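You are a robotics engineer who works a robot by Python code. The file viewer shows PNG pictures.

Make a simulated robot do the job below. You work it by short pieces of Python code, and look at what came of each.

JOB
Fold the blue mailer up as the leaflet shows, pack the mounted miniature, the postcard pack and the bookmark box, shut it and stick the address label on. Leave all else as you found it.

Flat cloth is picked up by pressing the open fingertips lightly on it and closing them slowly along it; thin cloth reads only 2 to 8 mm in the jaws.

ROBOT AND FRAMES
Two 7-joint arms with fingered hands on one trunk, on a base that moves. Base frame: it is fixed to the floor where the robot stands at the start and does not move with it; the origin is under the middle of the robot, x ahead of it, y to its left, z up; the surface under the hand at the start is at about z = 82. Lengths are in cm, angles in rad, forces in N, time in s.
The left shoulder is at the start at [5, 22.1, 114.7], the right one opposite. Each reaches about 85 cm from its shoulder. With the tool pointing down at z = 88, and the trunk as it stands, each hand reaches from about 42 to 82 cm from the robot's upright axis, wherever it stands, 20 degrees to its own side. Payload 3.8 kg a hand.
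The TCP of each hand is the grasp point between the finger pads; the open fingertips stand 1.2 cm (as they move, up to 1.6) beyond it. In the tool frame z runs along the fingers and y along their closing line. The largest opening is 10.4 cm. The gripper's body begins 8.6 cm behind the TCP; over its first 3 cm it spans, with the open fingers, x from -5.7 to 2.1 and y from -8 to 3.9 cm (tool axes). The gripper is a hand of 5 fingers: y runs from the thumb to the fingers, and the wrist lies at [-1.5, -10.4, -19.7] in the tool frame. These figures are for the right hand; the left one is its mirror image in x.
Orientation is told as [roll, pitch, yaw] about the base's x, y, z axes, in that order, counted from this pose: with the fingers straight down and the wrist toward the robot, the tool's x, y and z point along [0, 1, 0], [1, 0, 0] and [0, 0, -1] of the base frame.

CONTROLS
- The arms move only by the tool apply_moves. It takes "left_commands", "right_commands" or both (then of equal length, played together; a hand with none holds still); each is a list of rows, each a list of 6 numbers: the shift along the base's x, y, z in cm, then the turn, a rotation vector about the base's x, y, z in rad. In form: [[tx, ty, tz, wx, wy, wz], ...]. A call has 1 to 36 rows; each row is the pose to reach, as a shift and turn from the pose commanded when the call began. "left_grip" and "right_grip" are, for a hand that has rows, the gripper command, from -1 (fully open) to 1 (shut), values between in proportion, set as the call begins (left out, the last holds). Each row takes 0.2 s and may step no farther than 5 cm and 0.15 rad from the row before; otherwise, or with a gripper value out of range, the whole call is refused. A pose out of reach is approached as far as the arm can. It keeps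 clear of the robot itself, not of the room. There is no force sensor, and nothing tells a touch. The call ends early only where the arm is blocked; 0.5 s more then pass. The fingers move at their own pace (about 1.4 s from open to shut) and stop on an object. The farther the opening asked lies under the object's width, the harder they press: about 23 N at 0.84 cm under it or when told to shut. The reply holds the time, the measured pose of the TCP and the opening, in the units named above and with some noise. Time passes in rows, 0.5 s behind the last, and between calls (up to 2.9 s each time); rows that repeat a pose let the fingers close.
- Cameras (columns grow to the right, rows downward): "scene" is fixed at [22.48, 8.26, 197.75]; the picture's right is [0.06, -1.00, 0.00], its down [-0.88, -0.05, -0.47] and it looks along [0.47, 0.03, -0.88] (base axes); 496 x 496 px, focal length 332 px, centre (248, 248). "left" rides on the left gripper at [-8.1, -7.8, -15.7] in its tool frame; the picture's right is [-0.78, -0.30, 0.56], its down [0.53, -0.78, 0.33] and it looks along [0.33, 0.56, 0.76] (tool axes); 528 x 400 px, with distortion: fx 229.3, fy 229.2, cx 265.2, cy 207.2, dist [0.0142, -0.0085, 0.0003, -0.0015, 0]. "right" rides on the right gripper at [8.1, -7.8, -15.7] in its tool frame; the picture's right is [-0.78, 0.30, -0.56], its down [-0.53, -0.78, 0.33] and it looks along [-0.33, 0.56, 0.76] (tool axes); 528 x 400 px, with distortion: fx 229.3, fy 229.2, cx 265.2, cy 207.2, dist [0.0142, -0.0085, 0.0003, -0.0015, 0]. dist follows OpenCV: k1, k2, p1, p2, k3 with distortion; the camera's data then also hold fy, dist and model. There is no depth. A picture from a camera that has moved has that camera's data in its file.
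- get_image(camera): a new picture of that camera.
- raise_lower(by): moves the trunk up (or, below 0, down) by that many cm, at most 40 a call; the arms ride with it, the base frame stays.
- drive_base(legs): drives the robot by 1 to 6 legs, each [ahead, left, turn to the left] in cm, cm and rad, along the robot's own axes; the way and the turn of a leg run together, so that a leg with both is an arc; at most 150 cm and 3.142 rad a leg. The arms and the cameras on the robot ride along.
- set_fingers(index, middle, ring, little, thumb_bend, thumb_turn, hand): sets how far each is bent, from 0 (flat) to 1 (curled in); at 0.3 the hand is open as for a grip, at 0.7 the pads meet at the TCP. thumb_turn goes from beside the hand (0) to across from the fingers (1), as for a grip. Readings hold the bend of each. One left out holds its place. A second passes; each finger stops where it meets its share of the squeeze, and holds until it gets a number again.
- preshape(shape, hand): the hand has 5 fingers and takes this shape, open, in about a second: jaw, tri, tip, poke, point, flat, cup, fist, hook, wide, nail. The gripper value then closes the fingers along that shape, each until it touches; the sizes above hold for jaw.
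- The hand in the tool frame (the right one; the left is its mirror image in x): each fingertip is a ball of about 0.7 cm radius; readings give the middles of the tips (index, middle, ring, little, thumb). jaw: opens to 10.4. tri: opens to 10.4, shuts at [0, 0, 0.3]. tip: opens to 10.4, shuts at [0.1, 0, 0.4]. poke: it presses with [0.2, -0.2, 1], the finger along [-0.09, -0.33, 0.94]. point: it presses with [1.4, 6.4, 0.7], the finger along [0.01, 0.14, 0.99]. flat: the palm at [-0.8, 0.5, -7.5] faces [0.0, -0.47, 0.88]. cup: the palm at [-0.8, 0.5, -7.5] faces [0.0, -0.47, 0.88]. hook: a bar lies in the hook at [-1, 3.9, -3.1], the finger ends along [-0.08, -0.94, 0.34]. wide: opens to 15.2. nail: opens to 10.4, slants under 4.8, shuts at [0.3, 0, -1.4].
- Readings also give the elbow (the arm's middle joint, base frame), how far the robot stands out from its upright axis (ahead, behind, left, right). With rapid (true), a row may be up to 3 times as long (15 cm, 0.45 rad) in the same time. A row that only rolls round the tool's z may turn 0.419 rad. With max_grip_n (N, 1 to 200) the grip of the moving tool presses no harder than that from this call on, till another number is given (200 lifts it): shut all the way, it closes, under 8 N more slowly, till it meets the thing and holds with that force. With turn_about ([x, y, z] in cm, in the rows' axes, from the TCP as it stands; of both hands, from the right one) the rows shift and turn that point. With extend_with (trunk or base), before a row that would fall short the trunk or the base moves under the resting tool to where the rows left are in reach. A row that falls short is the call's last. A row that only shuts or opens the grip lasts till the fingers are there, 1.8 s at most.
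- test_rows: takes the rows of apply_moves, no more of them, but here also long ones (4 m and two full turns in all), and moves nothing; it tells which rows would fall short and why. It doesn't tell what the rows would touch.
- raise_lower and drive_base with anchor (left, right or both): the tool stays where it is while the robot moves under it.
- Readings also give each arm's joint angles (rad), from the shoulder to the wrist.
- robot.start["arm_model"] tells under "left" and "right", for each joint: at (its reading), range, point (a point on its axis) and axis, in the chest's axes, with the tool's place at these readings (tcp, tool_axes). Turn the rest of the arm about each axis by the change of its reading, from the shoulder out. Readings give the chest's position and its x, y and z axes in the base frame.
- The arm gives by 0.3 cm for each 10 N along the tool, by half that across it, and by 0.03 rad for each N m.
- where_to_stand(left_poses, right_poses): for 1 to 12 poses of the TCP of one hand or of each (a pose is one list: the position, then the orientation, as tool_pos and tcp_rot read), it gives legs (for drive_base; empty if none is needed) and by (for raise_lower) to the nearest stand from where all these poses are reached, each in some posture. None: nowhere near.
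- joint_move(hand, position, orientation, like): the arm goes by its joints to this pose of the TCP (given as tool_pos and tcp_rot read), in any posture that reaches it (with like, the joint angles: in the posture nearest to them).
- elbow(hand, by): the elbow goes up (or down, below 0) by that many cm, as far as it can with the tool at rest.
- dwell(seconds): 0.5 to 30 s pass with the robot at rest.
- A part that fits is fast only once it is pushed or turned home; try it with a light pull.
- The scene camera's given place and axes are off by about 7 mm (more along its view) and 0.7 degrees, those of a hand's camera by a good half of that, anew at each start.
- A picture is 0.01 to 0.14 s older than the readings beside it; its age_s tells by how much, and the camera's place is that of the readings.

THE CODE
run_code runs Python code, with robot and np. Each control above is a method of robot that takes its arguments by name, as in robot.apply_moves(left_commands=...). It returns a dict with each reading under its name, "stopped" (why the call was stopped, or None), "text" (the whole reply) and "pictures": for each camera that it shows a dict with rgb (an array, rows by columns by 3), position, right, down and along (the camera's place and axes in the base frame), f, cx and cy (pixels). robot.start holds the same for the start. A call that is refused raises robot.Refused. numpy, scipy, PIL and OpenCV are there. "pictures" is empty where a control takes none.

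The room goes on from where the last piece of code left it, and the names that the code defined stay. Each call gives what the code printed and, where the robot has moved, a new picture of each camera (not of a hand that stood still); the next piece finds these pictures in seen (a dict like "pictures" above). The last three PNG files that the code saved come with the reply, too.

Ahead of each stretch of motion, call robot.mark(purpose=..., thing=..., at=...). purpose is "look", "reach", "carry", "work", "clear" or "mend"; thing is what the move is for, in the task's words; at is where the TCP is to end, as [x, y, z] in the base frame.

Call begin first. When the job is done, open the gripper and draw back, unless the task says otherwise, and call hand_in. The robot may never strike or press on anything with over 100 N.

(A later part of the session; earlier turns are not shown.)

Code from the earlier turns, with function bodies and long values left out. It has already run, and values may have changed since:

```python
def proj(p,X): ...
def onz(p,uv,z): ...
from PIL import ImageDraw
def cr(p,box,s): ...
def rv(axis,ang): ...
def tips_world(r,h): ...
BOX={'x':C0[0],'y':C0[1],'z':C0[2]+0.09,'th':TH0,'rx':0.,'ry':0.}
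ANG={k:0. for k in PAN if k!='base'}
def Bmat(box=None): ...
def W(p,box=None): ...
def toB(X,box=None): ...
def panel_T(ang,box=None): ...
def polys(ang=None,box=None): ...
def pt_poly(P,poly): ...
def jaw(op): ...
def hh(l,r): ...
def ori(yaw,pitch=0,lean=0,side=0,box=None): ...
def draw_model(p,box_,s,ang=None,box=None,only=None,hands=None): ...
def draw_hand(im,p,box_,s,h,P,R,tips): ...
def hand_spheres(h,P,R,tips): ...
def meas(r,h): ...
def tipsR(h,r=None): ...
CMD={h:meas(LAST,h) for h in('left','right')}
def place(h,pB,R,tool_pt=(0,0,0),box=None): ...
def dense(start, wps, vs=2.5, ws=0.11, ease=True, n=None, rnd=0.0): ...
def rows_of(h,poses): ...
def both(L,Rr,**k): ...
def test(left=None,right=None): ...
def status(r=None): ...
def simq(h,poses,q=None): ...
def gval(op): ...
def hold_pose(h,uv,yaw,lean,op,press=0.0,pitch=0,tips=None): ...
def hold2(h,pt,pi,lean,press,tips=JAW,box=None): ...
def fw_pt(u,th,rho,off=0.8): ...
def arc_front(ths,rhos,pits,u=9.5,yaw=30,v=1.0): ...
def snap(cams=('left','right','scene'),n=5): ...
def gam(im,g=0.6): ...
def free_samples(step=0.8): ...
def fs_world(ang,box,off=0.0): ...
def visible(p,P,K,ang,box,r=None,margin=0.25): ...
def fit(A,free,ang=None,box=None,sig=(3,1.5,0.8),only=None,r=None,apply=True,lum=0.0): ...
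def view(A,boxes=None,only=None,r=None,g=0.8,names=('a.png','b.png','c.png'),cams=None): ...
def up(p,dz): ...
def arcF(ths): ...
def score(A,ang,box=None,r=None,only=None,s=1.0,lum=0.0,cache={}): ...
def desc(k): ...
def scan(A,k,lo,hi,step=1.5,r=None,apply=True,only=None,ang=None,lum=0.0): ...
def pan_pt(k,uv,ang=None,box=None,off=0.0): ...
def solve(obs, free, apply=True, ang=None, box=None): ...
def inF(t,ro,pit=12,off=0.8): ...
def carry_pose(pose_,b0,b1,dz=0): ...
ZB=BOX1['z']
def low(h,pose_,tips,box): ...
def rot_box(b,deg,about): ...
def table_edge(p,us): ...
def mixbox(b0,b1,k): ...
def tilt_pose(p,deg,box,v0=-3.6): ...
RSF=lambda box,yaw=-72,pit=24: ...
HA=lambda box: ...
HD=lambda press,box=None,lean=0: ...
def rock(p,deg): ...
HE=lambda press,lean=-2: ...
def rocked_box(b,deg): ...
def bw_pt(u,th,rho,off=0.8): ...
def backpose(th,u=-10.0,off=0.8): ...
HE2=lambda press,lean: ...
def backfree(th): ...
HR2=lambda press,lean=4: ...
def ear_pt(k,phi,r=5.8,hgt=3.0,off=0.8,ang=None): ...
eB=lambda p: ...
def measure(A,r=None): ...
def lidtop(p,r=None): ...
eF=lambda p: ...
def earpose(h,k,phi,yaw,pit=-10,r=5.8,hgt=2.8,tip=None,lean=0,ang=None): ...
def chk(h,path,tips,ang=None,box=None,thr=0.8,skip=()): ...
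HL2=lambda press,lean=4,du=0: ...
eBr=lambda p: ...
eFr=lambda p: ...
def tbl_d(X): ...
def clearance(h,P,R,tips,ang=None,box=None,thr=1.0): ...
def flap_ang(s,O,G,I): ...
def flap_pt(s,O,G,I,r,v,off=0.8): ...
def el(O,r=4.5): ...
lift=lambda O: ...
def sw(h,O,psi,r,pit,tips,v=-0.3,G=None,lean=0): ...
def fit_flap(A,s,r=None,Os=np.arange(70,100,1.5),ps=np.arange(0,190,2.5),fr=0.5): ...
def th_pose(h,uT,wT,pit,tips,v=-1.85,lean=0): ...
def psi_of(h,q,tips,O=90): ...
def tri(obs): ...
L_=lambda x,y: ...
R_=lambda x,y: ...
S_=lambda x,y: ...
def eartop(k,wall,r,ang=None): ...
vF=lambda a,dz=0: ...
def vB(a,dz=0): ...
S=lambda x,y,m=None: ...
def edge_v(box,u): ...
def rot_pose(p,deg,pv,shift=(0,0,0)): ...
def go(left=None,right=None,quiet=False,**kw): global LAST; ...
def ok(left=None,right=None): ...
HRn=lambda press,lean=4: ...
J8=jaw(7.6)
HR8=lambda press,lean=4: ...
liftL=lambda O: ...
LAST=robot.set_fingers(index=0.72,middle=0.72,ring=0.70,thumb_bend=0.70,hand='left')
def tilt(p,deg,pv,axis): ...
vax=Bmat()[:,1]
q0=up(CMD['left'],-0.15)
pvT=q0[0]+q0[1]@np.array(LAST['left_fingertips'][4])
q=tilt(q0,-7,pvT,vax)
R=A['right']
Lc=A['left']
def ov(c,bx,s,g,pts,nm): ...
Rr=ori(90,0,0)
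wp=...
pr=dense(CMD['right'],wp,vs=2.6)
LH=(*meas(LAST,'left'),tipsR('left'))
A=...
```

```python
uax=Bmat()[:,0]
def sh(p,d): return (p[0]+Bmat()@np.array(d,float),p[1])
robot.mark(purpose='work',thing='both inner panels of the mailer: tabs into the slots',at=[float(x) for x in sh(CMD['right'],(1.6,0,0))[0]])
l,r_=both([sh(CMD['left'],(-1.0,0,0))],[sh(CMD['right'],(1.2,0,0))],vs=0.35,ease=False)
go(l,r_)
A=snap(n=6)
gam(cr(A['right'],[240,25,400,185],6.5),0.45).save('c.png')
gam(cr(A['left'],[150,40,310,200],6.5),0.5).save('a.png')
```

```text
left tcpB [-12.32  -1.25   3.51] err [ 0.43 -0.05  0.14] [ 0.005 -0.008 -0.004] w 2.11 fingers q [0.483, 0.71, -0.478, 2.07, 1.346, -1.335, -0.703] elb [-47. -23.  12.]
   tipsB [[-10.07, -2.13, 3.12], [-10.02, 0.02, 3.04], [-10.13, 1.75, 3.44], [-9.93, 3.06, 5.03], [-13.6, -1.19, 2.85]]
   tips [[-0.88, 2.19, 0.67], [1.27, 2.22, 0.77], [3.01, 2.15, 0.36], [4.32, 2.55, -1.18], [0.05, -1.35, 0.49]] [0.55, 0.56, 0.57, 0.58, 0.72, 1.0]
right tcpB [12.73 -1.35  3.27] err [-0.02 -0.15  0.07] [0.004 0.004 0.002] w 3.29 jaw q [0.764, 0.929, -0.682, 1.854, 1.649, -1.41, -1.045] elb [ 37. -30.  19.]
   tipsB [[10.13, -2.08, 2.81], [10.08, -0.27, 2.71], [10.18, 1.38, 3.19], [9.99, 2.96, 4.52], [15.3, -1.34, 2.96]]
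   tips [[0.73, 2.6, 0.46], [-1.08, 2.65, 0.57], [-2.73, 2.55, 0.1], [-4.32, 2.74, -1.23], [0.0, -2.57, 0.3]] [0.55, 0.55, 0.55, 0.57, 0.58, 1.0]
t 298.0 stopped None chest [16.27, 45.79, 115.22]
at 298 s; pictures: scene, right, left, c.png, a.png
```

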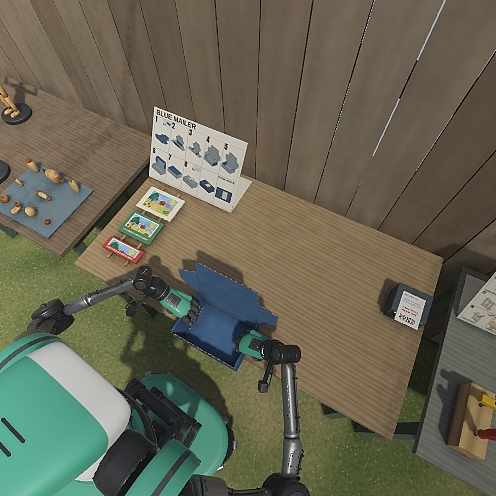

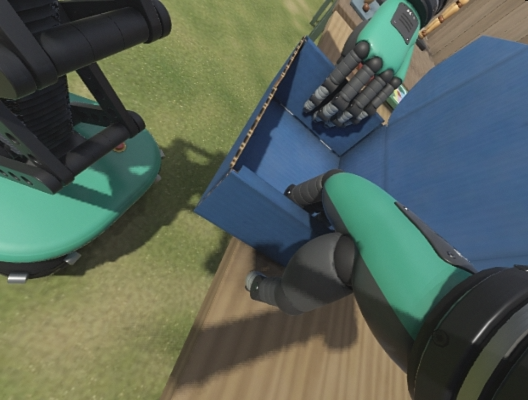

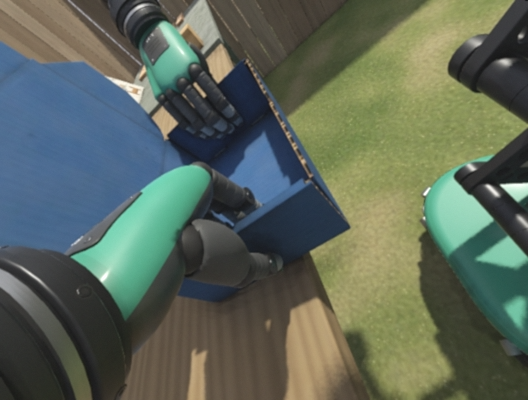

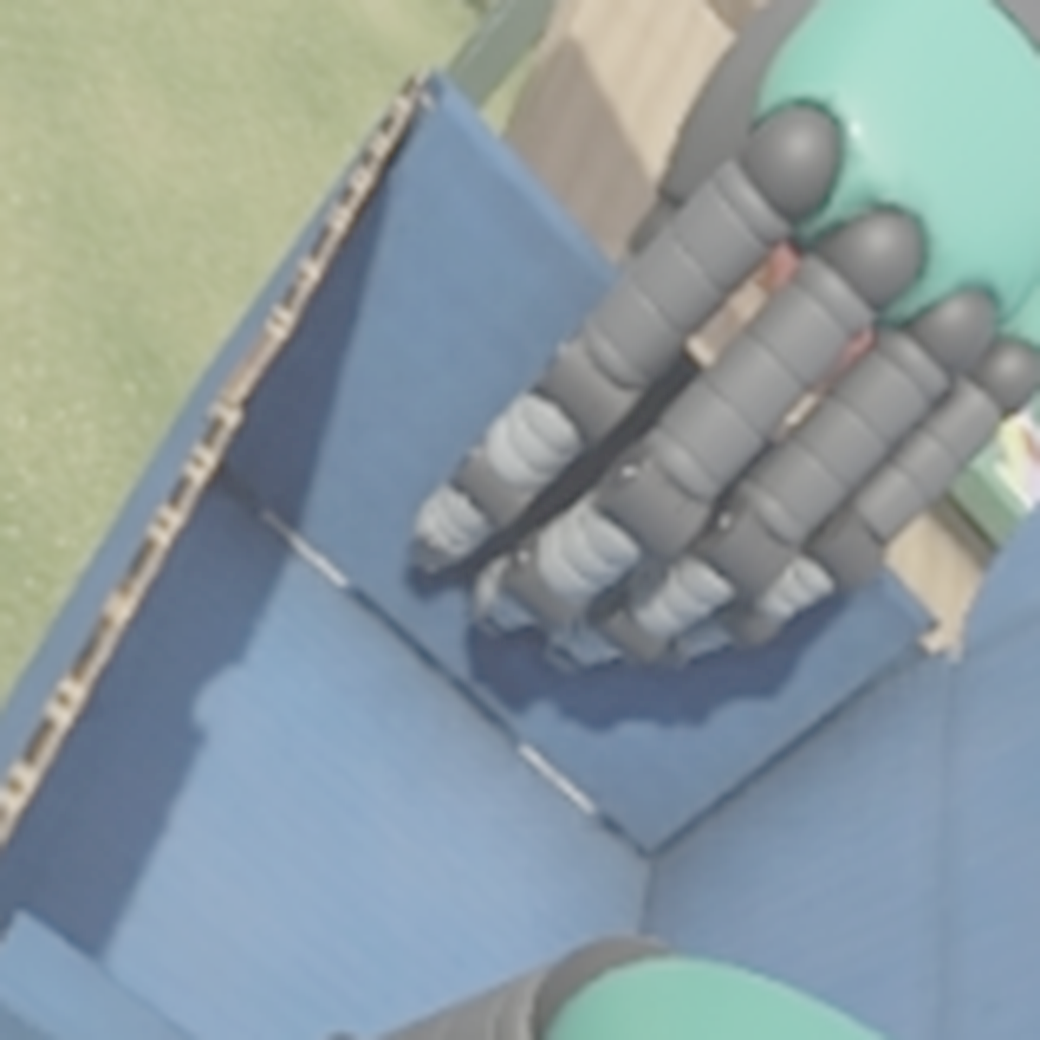

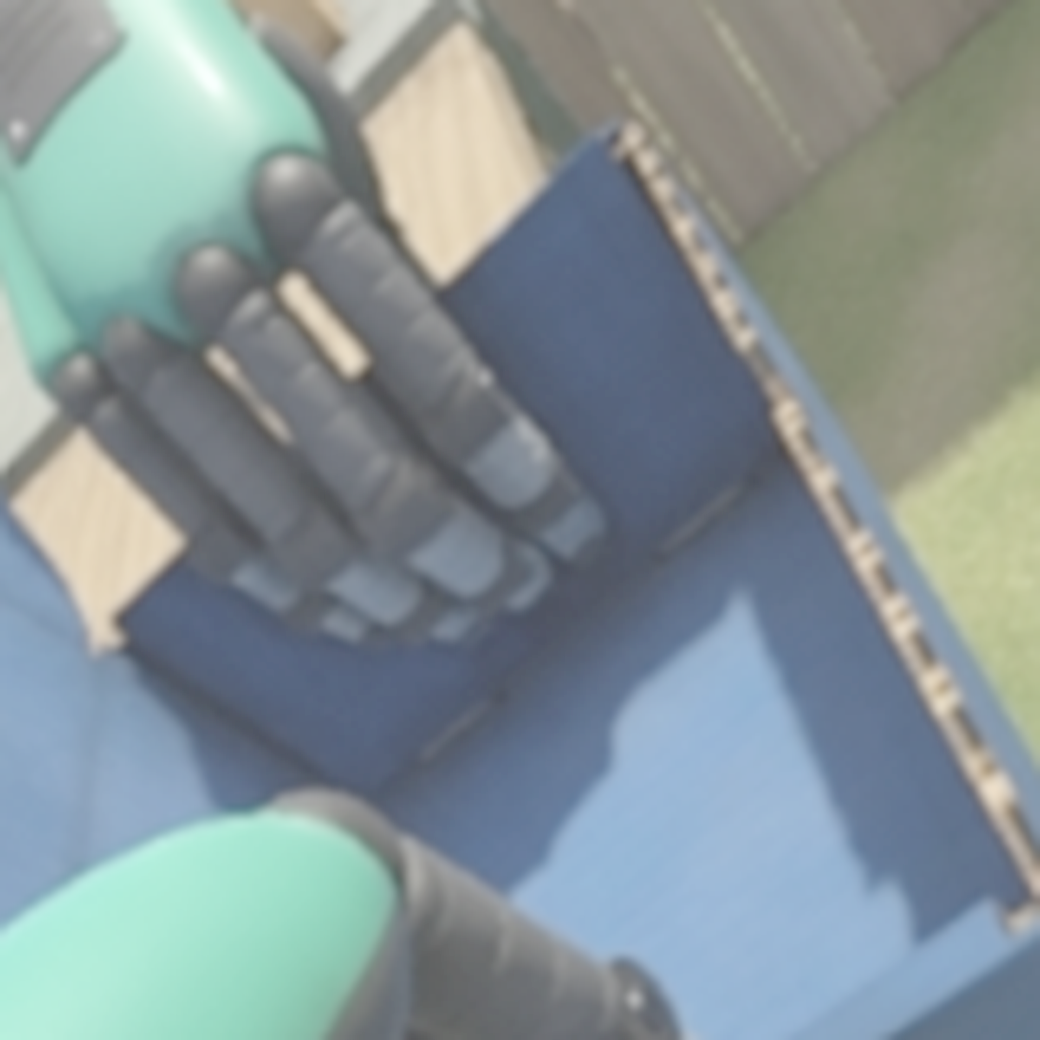

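```python
BOX['x']-=0.65*uax[0]; BOX['y']-=0.65*uax[1]
ANG.update(Gr=85,Ir=95)
l=dense(CMD['left'],[sh(CMD['left'],(-1.2,0,0.15))],vs=0.3,ease=False)
go(l,None)
A=snap(n=6)
fit(A,['pose'],r=LAST,only=['base','F','B','L','T','Wr','Wl','Ol','Or'],sig=(1.5,0.8))
status()
gam(cr(A['right'],[240,25,400,185],6.5),0.45).save('c.png')
gam(cr(A['left'],[150,40,310,200],6.5),0.5).save('a.png')
```

```text
left tcpB [-12.76  -1.29   3.48] err [ 0.54 -0.09 -0.04] [ 0.001 -0.012 -0.006] w 2.06 fingers q [0.468, 0.733, -0.456, 2.075, 1.375, -1.335, -0.723] elb [-47. -23.  12.]
   tipsB [[-10.18, -2.22, 2.97], [-10.15, -0.07, 2.85], [-10.29, 1.66, 3.42], [-10.42, 2.9, 4.99], [-13.5, -1.18, 2.99]]
   tips [[-0.92, 2.49, 0.85], [1.23, 2.49, 0.97], [2.96, 2.42, 0.39], [4.2, 2.49, -1.19], [0.1, -0.8, 0.38]] [0.51, 0.53, 0.55, 0.58, 0.72, 1.0]
right tcpB [12.88 -1.37  3.33] err [-0.52 -0.17  0.13] [0.004 0.013 0.007] w 3.39 jaw q [0.764, 0.923, -0.684, 1.855, 1.651, -1.408, -1.045] elb [ 38. -30.  18.]
   tipsB [[10.23, -1.96, 2.96], [10.25, -0.27, 2.95], [10.28, 1.47, 3.35], [10.12, 2.92, 4.61], [15.44, -1.36, 2.99]]
   tips [[0.57, 2.65, 0.4], [-1.12, 2.62, 0.41], [-2.86, 2.58, 0.02], [-4.32, 2.74, -1.23], [0.0, -2.57, 0.3]] [0.55, 0.55, 0.56, 0.57, 0.58, 1.0]
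t 299.5 stopped None chest [16.29, 45.78, 115.22]
fit {'x': 49.93, 'y': 21.5, 'th': -0.434} th deg -24.84 score 22.13
left tcpB [-12.42  -1.01   3.48] err [ 0.54 -0.09 -0.04] [ 0.001 -0.012 -0.006] w 2.06 fingers q [0.468, 0.733, -0.456, 2.075, 1.375, -1.335, -0.723] elb [-47. -22.  12.]
   tipsB [[-9.85, -1.95, 2.97], [-9.81, 0.2, 2.85], [-9.95, 1.93, 3.42], [-10.08, 3.17, 4.99], [-13.16, -0.91, 2.99]]
   tips [[-0.92, 2.49, 0.85], [1.23, 2.49, 0.97], [2.96, 2.42, 0.39], [4.2, 2.49, -1.19], [0.1, -0.8, 0.38]] [0.51, 0.53, 0.55, 0.58, 0.72, 1.0]
right tcpB [13.21 -1.14  3.33] err [-0.52 -0.17  0.13] [0.004 0.013 0.007] w 3.39 jaw q [0.764, 0.923, -0.684, 1.855, 1.651, -1.408, -1.045] elb [ 38. -29.  18.]
   tipsB [[10.56, -1.72, 2.96], [10.58, -0.03, 2.95], [10.62, 1.71, 3.35], [10.46, 3.16, 4.61], [15.78, -1.12, 2.99]]
   tips [[0.57, 2.65, 0.4], [-1.12, 2.62, 0.41], [-2.86, 2.58, 0.02], [-4.32, 2.74, -1.23], [0.0, -2.57, 0.3]] [0.55, 0.55, 0.56, 0.57, 0.58, 1.0]
t 299.5 stopped None chest [16.29, 45.78, 115.22]
at 299 s; pictures: scene, right, left, c.png, a.png
```

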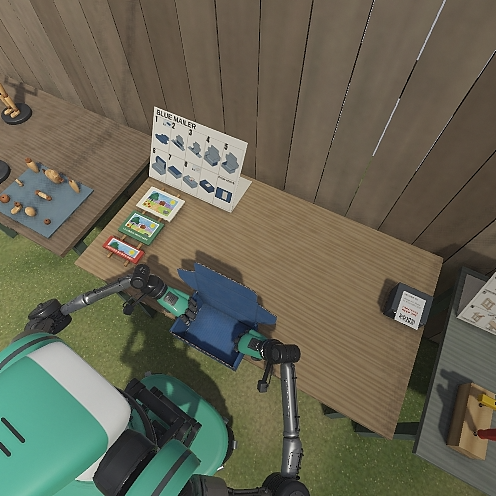

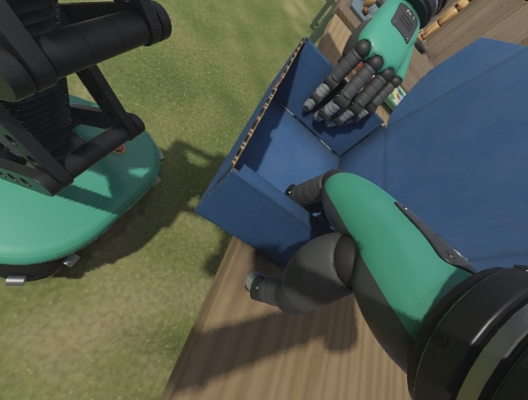

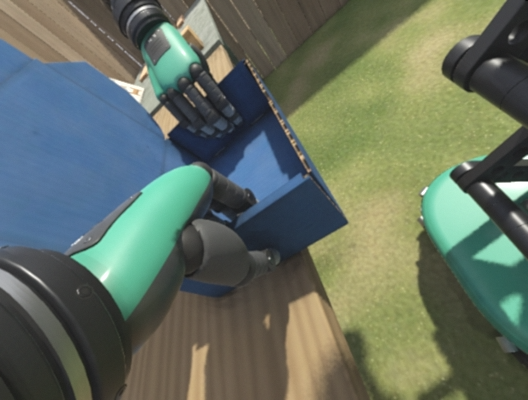

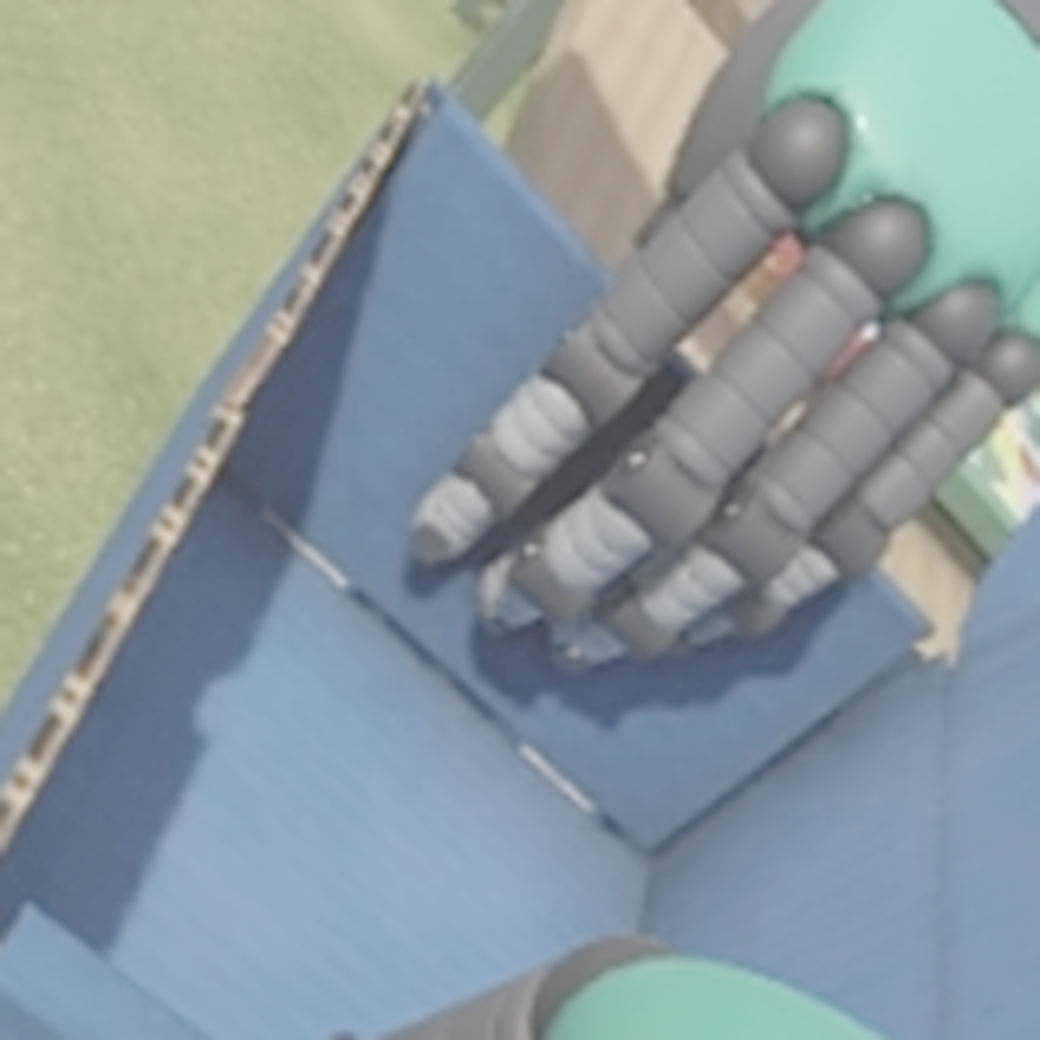

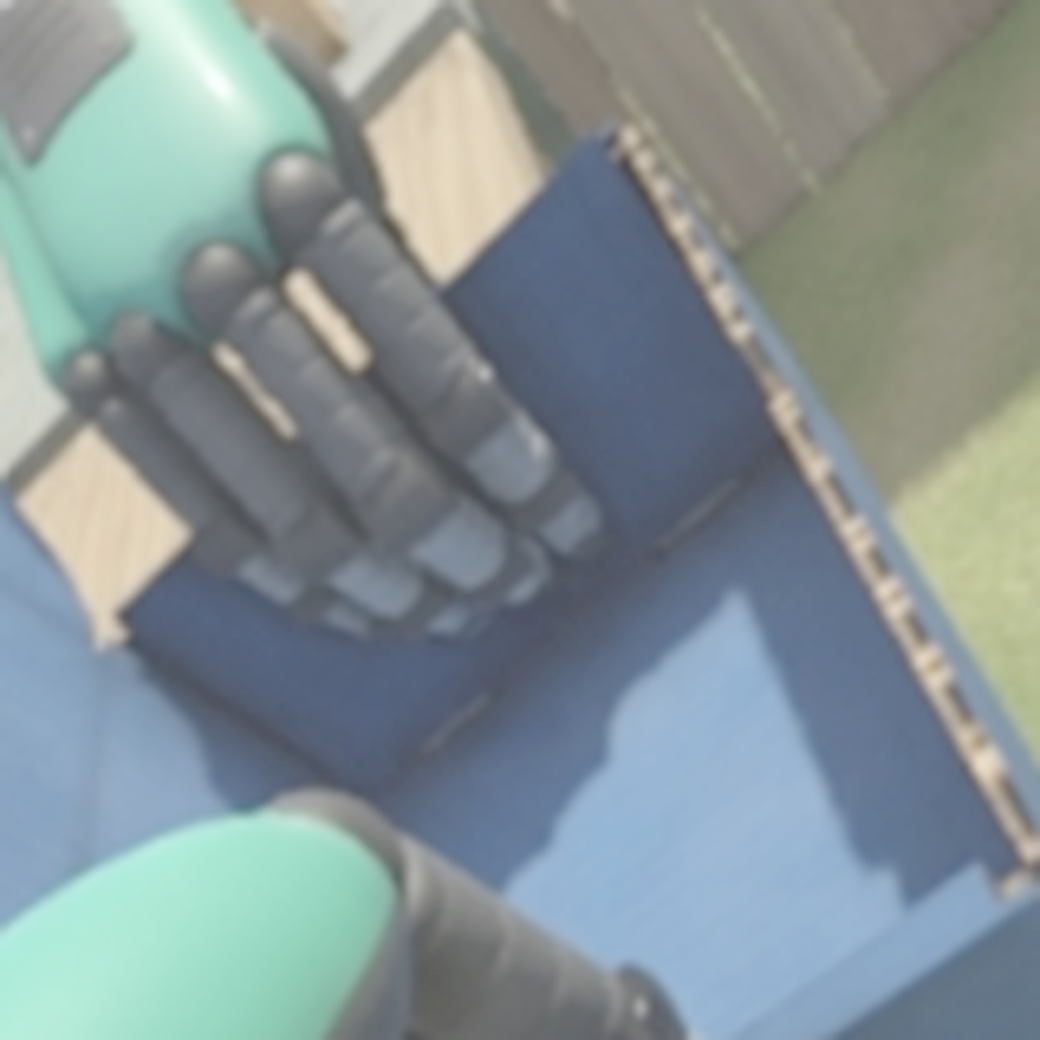

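```python
LAST=robot.set_fingers(thumb_bend=0.55,hand='left')
tl=tipsR('left').copy(); tl[0]=[0.8,2.2,0.7]; tl[1]=[-1.15,2.2,0.8]
qL=place('left',(-9.45,0.1,1.05),ori(-90,0,0),tl[1])
qR=sh(CMD['right'],(-0.25,0,-1.2))
print(toB(qL[0]).round(2),toB(CMD['left'][0]).round(2),clearance('left',*qL,tl,thr=0.8))
l,r_=both([qL],[qR],vs=0.5,ws=0.04,ease=False)
go(l,r_)
A=snap(n=6)
gam(cr(A['right'],[240,25,400,185],6.5),0.45).save('c.png')
gam(cr(A['left'],[150,40,310,200],6.5),0.5).save('a.png')
```

```text
[-11.65  -1.05   1.85] [-12.96  -0.93   3.52] {('base', 'index'): 0.37, ('base', 'middle'): 0.27, ('base', 'ring'): 0.6, ('Il', 'index'): -0.47, ('Il', 'middle'): -0.5, ('Il', 'ring'): 0.31, ('Il', 'little'): 0.61, ('tbl', 'index'): 0.55, ('tbl', 'middle'): 0.45, ('tbl', 'ring'): 0.78}
left tcpB [-11.41  -1.05   2.  ] err [ 0.24 -0.    0.15] [ 0.007 -0.011 -0.007] w 4.63 fingers q [0.548, 0.689, -0.565, 2.058, 1.244, -1.398, -0.639] elb [-46. -21.  12.]
   tipsB [[-8.58, -1.93, 1.22], [-8.57, 0.09, 1.13], [-8.82, 2.05, 1.71], [-8.84, 3.19, 3.23], [-14.62, -0.56, 1.62]]
   tips [[-0.86, 2.83, 0.8], [1.16, 2.82, 0.91], [3.12, 2.57, 0.34], [4.27, 2.56, -1.18], [0.47, -3.22, 0.34]] [0.49, 0.51, 0.54, 0.58, 0.53, 1.0]
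right tcpB [13.38 -1.05  2.42] err [-0.1  -0.09  0.42] [0.006 0.007 0.001] w 3.1 jaw q [0.749, 0.922, -0.689, 1.845, 1.637, -1.393, -1.059] elb [ 38. -29.  18.]
   tipsB [[11.13, -1.63, 1.99], [11.05, 0.05, 2.11], [10.96, 1.76, 2.35], [10.65, 3.26, 3.69], [15.95, -1.05, 2.1]]
   tips [[0.58, 2.25, 0.44], [-1.1, 2.33, 0.33], [-2.81, 2.42, 0.1], [-4.32, 2.74, -1.23], [0.0, -2.57, 0.3]] [0.58, 0.58, 0.57, 0.57, 0.58, 1.0]
t 302.3 stopped None chest [16.24, 45.83, 115.22]
at 302 s; pictures: scene, right, left, c.png, a.png
```

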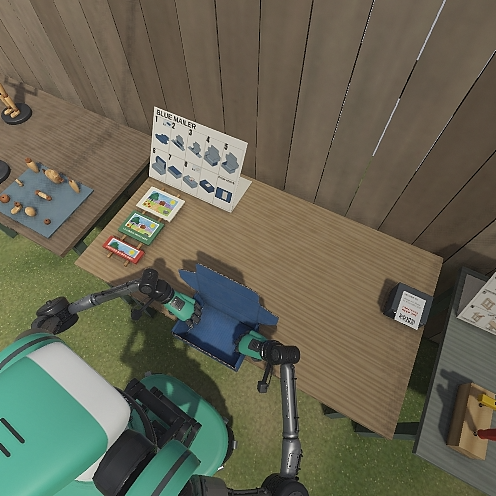

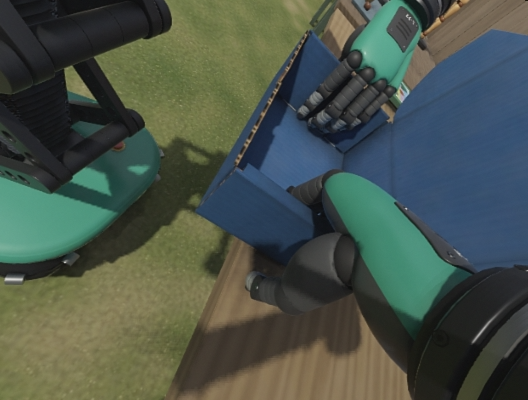

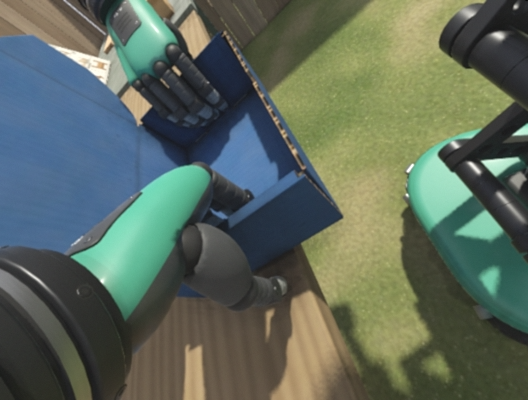

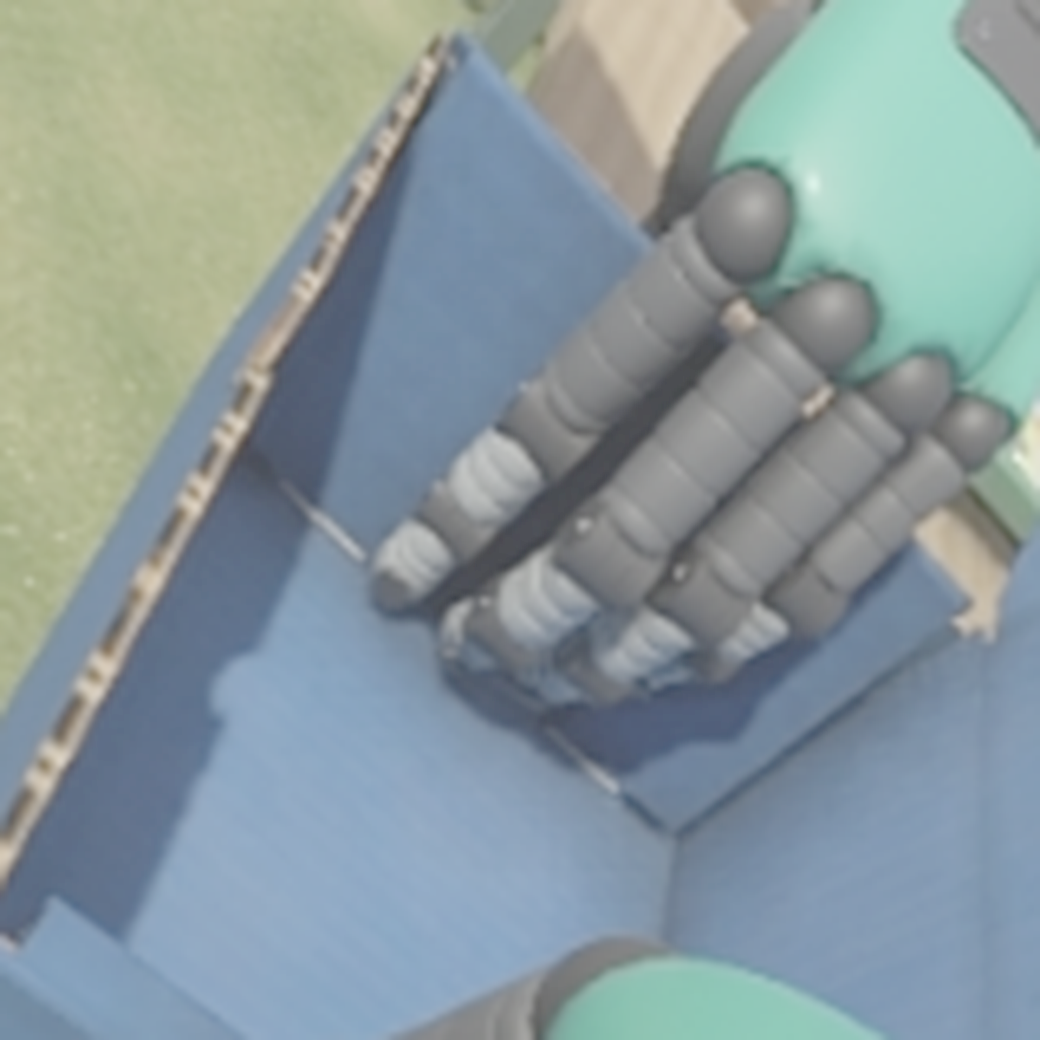

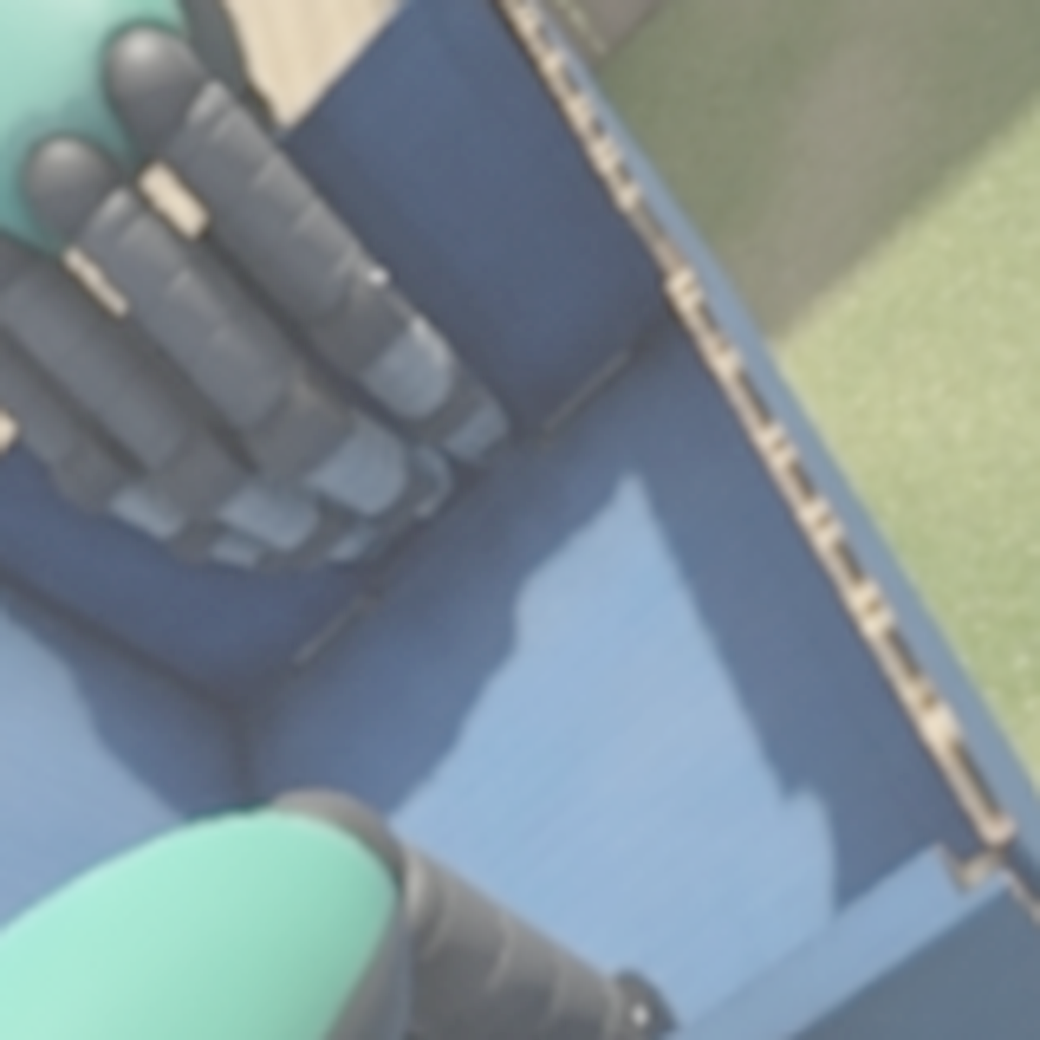

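```python
qL=tilt(sh(CMD['left'],(-1.5,0,0.4)),4,W((-9.5,0,1.1)),vax)
qR=sh(CMD['right'],(0.4,0,0.1))
l,r_=both([qL],[qR],vs=0.35,ws=0.04,ease=False)
go(l,r_)
A=snap(n=6)
gam(cr(A['right'],[240,25,400,185],6.5),0.45).save('c.png')
gam(cr(A['left'],[150,20,330,200],5.8),0.5).save('a.png')
```

```text
left tcpB [-12.51  -1.08   2.51] err [ 0.55 -0.03  0.  ] [ 0.002 -0.011 -0.01 ] w 5.0 fingers q [0.586, 0.702, -0.583, 2.07, 1.23, -1.459, -0.604] elb [-46. -20.  13.]
   tipsB [[-9.42, -2.05, 1.5], [-9.51, -0.02, 1.33], [-9.58, 1.83, 1.82], [-9.84, 3.16, 3.54], [-15.74, -0.58, 2.36]]
   tips [[-0.94, 3.15, 0.82], [1.09, 3.06, 1.0], [2.94, 2.94, 0.52], [4.27, 2.56, -1.18], [0.47, -3.22, 0.34]] [0.46, 0.49, 0.51, 0.58, 0.53, 1.0]
right tcpB [13.41 -0.98  2.41] err [-0.48 -0.02  0.31] [0.005 0.01  0.006] w 3.42 jaw q [0.75, 0.92, -0.689, 1.841, 1.641, -1.396, -1.065] elb [ 38. -29.  18.]
   tipsB [[10.8, -1.65, 2.04], [10.8, 0.21, 2.09], [10.77, 1.7, 2.31], [10.66, 3.32, 3.69], [15.97, -0.97, 2.08]]
   tips [[0.66, 2.61, 0.39], [-1.2, 2.6, 0.35], [-2.69, 2.62, 0.14], [-4.32, 2.74, -1.23], [0.0, -2.57, 0.3]] [0.55, 0.55, 0.55, 0.57, 0.58, 1.0]
t 303.8 stopped None chest [16.27, 45.79, 115.22]
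at 304 s; pictures: scene, right, left, c.png, a.png
```

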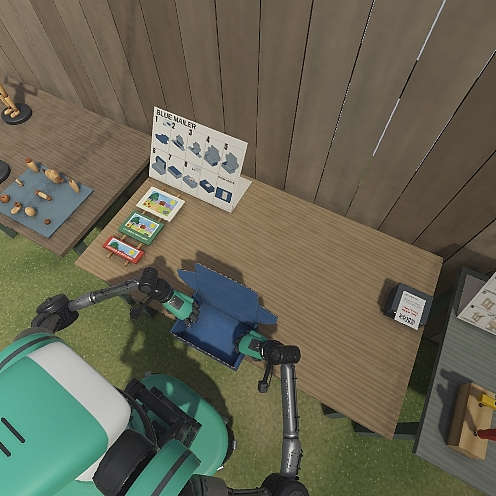

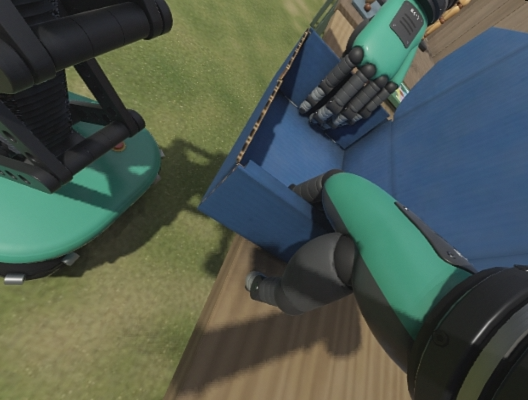

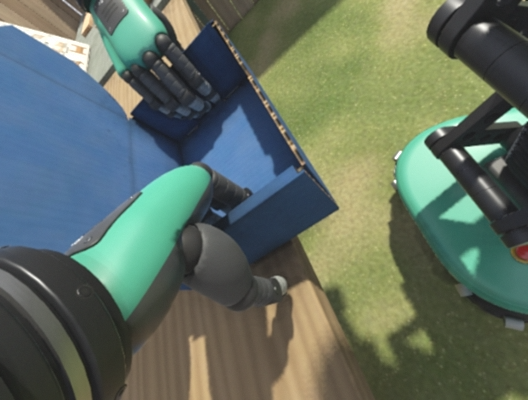

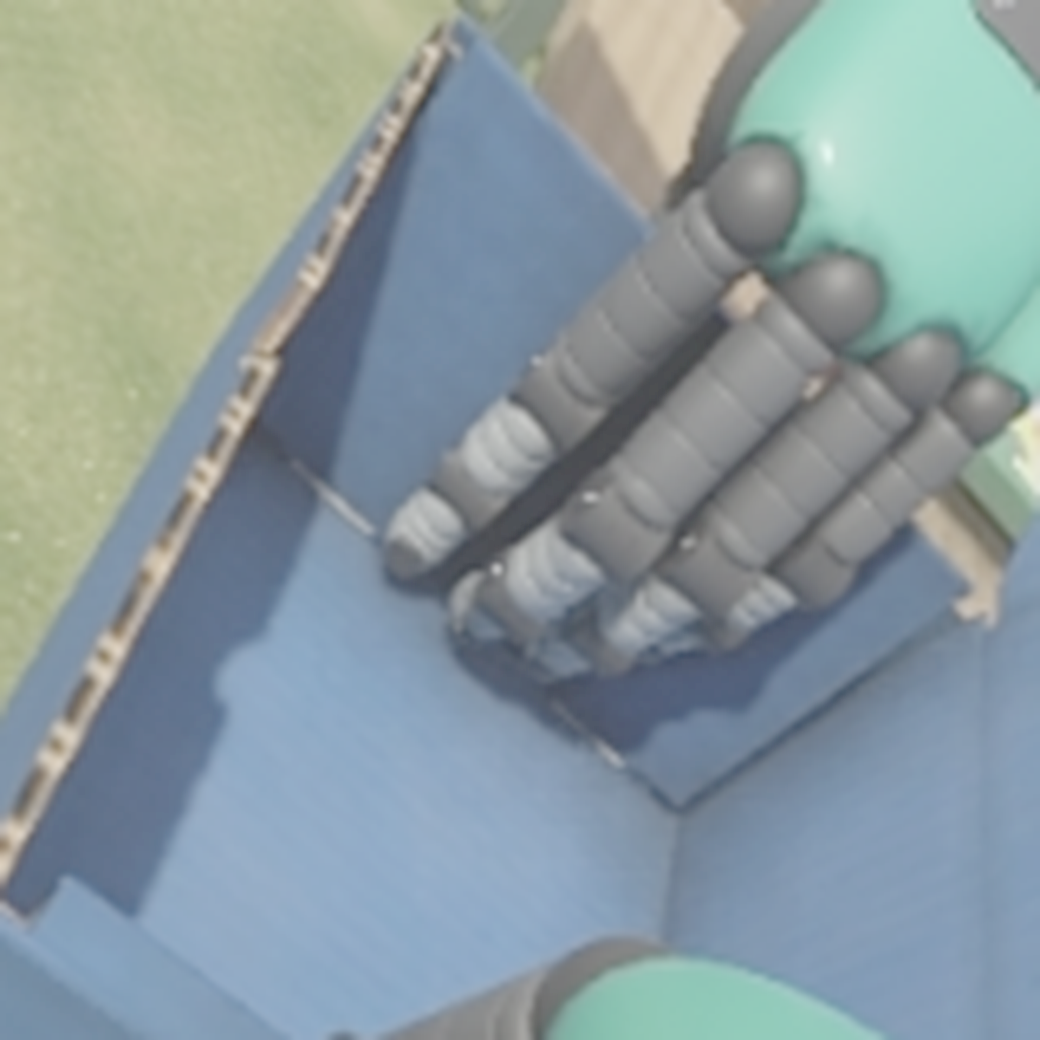

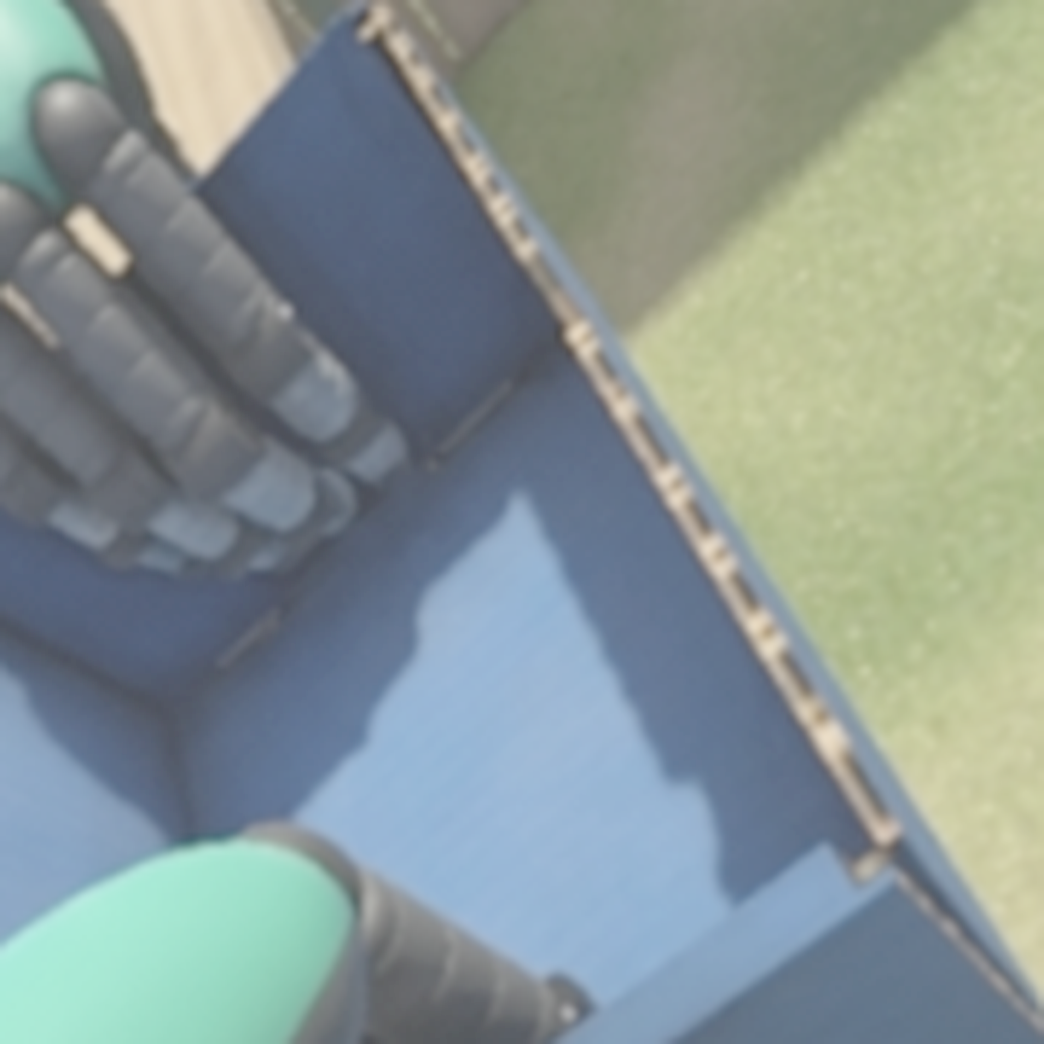

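```python
qL=tilt(sh(CMD['left'],(-0.8,0,0.15)),2,W((-10,0,1.3)),vax)
qR=sh(CMD['right'],(0.3,0,0))
l,r_=both([qL],[qR],vs=0.3,ws=0.04,ease=False)
go(l+[l[-1]],r_+[r_[-1]])
A=snap(n=6)
gam(cr(A['right'],[240,25,400,185],6.5),0.45).save('c.png')
gam(cr(A['left'],[150,20,330,200],5.8),0.5).save('a.png')
```

```text
left tcpB [-13.11  -1.18   2.83] err [ 0.71 -0.13  0.04] [-0.002 -0.014 -0.009] w 5.08 fingers q [0.607, 0.707, -0.59, 2.075, 1.229, -1.494, -0.583] elb [-45. -20.  13.]
   tipsB [[-9.99, -2.21, 1.78], [-9.99, 0.05, 1.64], [-10.18, 1.85, 2.08], [-10.26, 2.98, 3.76], [-16.34, -0.68, 2.78]]
   tips [[-1.0, 3.21, 0.76], [1.26, 3.2, 0.9], [3.06, 2.95, 0.47], [4.18, 2.71, -1.19], [0.47, -3.22, 0.34]] [0.46, 0.48, 0.5, 0.57, 0.53, 1.0]
right tcpB [13.57 -1.03  2.37] err [-0.62 -0.06  0.27] [0.006 0.014 0.009] w 3.33 jaw q [0.749, 0.922, -0.686, 1.836, 1.648, -1.398, -1.073] elb [ 38. -29.  18.]
   tipsB [[11.06, -1.65, 2.05], [11.08, 0.04, 1.97], [11.04, 1.76, 2.29], [10.9, 3.21, 3.68], [16.14, -1.01, 2.03]]
   tips [[0.61, 2.51, 0.35], [-1.08, 2.48, 0.44], [-2.81, 2.51, 0.13], [-4.27, 2.66, -1.25], [0.0, -2.57, 0.3]] [0.56, 0.56, 0.56, 0.57, 0.58, 1.0]
t 305.1 stopped None chest [16.29, 45.79, 115.22]
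at 305 s; pictures: scene, left, c.png, a.png
```

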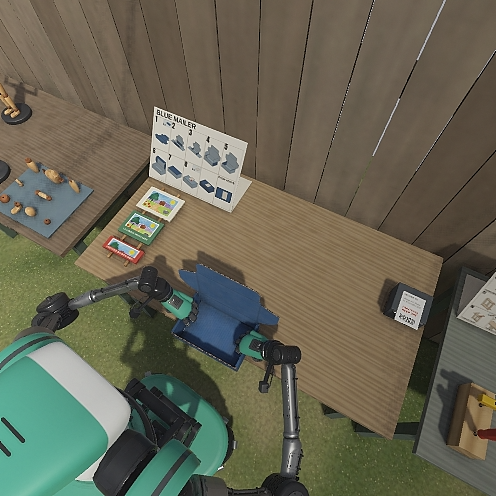

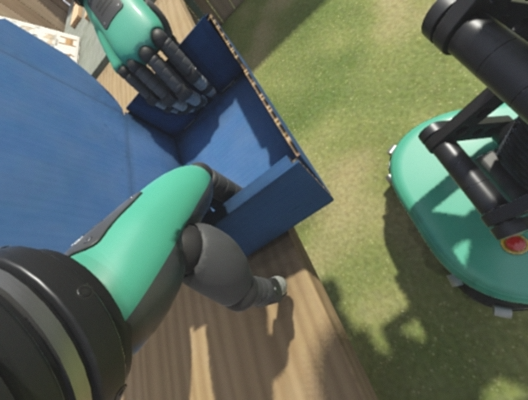

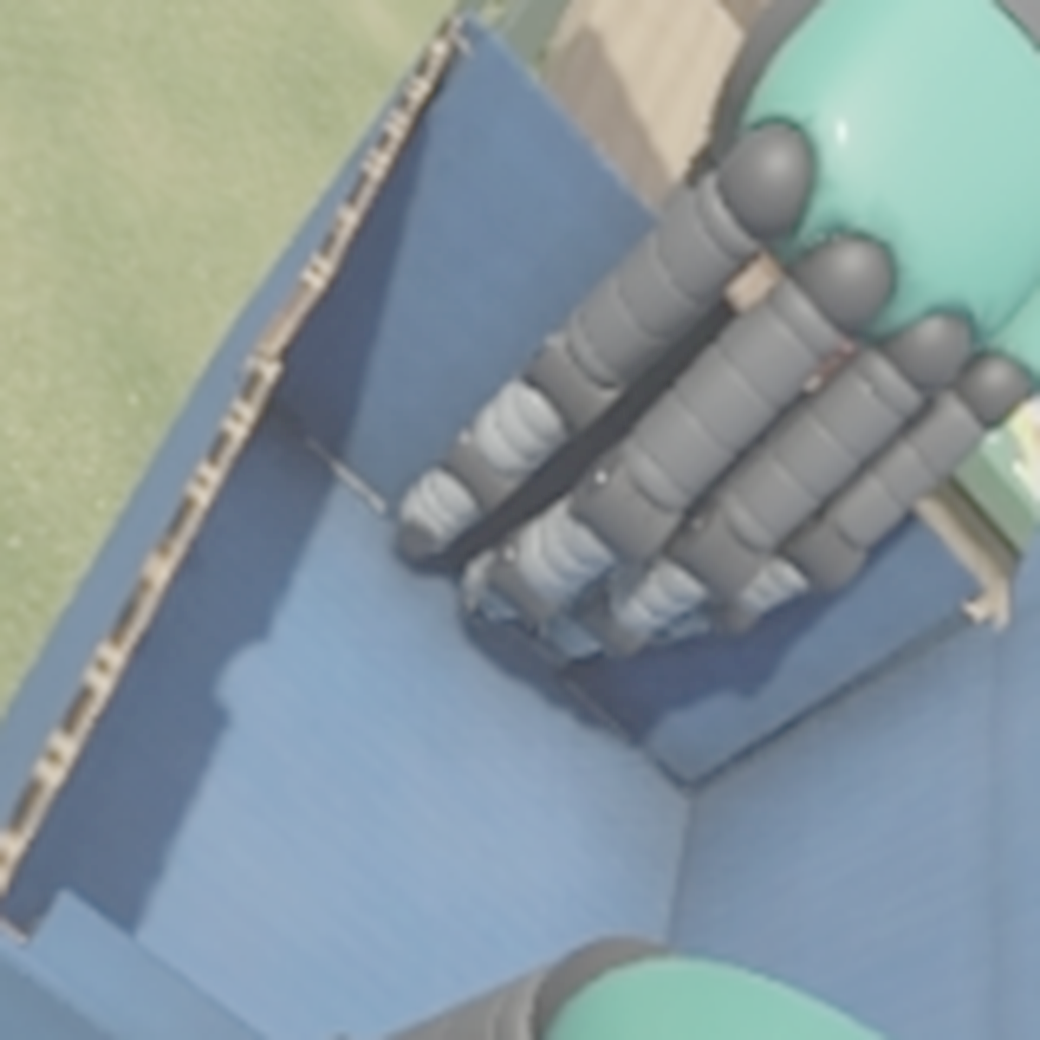

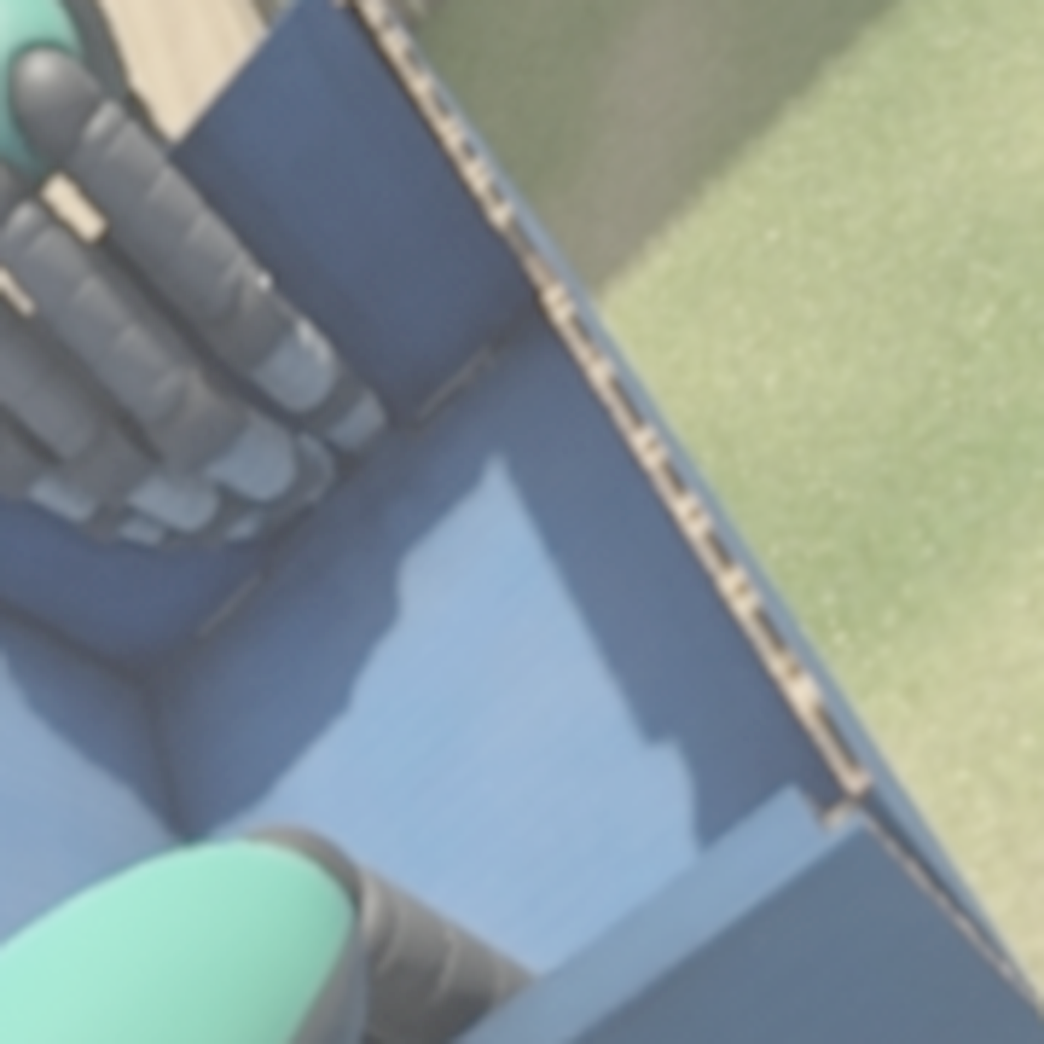

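```python
BOX['x']+=0.35*uax[0]; BOX['y']+=0.35*uax[1]
ANG.update(Gl=82,Il=93,Ol=89,Gr=88,Ir=92,Or=89)
A=snap(n=10)
fit(A,['pose'],r=LAST,only=['base','F','B','L','T','Wr','Wl','Ol','Or'],sig=(1.2,0.7))
fit(A,['F','B','L'],r=LAST,only=['base','F','B','L','T','Wr','Wl'],sig=(1.0,0.7))
for nm,px in (('L tab front',(310,440)),('L tab rear end',(385,510)),('L corner',(692,790))):
    print(nm,toB(onz(A['right'],np.array([240,25])+np.array(px)/6.5-.5,ZB+0.2)).round(2))
for nm,px in (('R tab front',(492,352)),('R tab end',(420,418)),('R rear tab',(260,575)),('R rear tab end',(203,632)),('R corner',(150,675))):
    print(nm,toB(onz(A['left'],np.array([150,20])+np.array(px)/5.8-.5,ZB+0.2)).round(2))
print(toB(tips_world(LAST,'left')).round(2)[:3],toB(tips_world(LAST,'right')).round(2)[:3])
view(A,r=LAST,g=0.55,boxes={'left':[110,0,350,240],'right':[190,10,430,260]})
```

```text
fit {'x': 49.86, 'y': 20.81, 'th': -0.425} th deg -24.35 score 21.19
fit {'F': 90.7, 'B': 86.53, 'L': -1.95} th deg -24.35 score 19.79
L tab front [[-12.17  -4.9    0.2 ]]
L tab rear end [[-12.2   -2.59   0.2 ]]
L corner [[-12.57   8.14   0.2 ]]
R tab front [[10.67 -5.47  0.2 ]]
R tab end [[10.81 -3.12  0.2 ]]
R rear tab [[10.81  2.68  0.2 ]]
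R rear tab end [[10.77  4.92  0.2 ]]
R corner [[11.06  6.99  0.2 ]]
[[-10.67  -2.34   1.78]
 [-10.65  -0.08   1.64]
 [-10.83   1.72   2.08]] [[10.38 -1.97  2.05]
 [10.41 -0.28  1.97]
 [10.39  1.45  2.29]]
at 305 s; pictures: a.png, b.png, c.png
```

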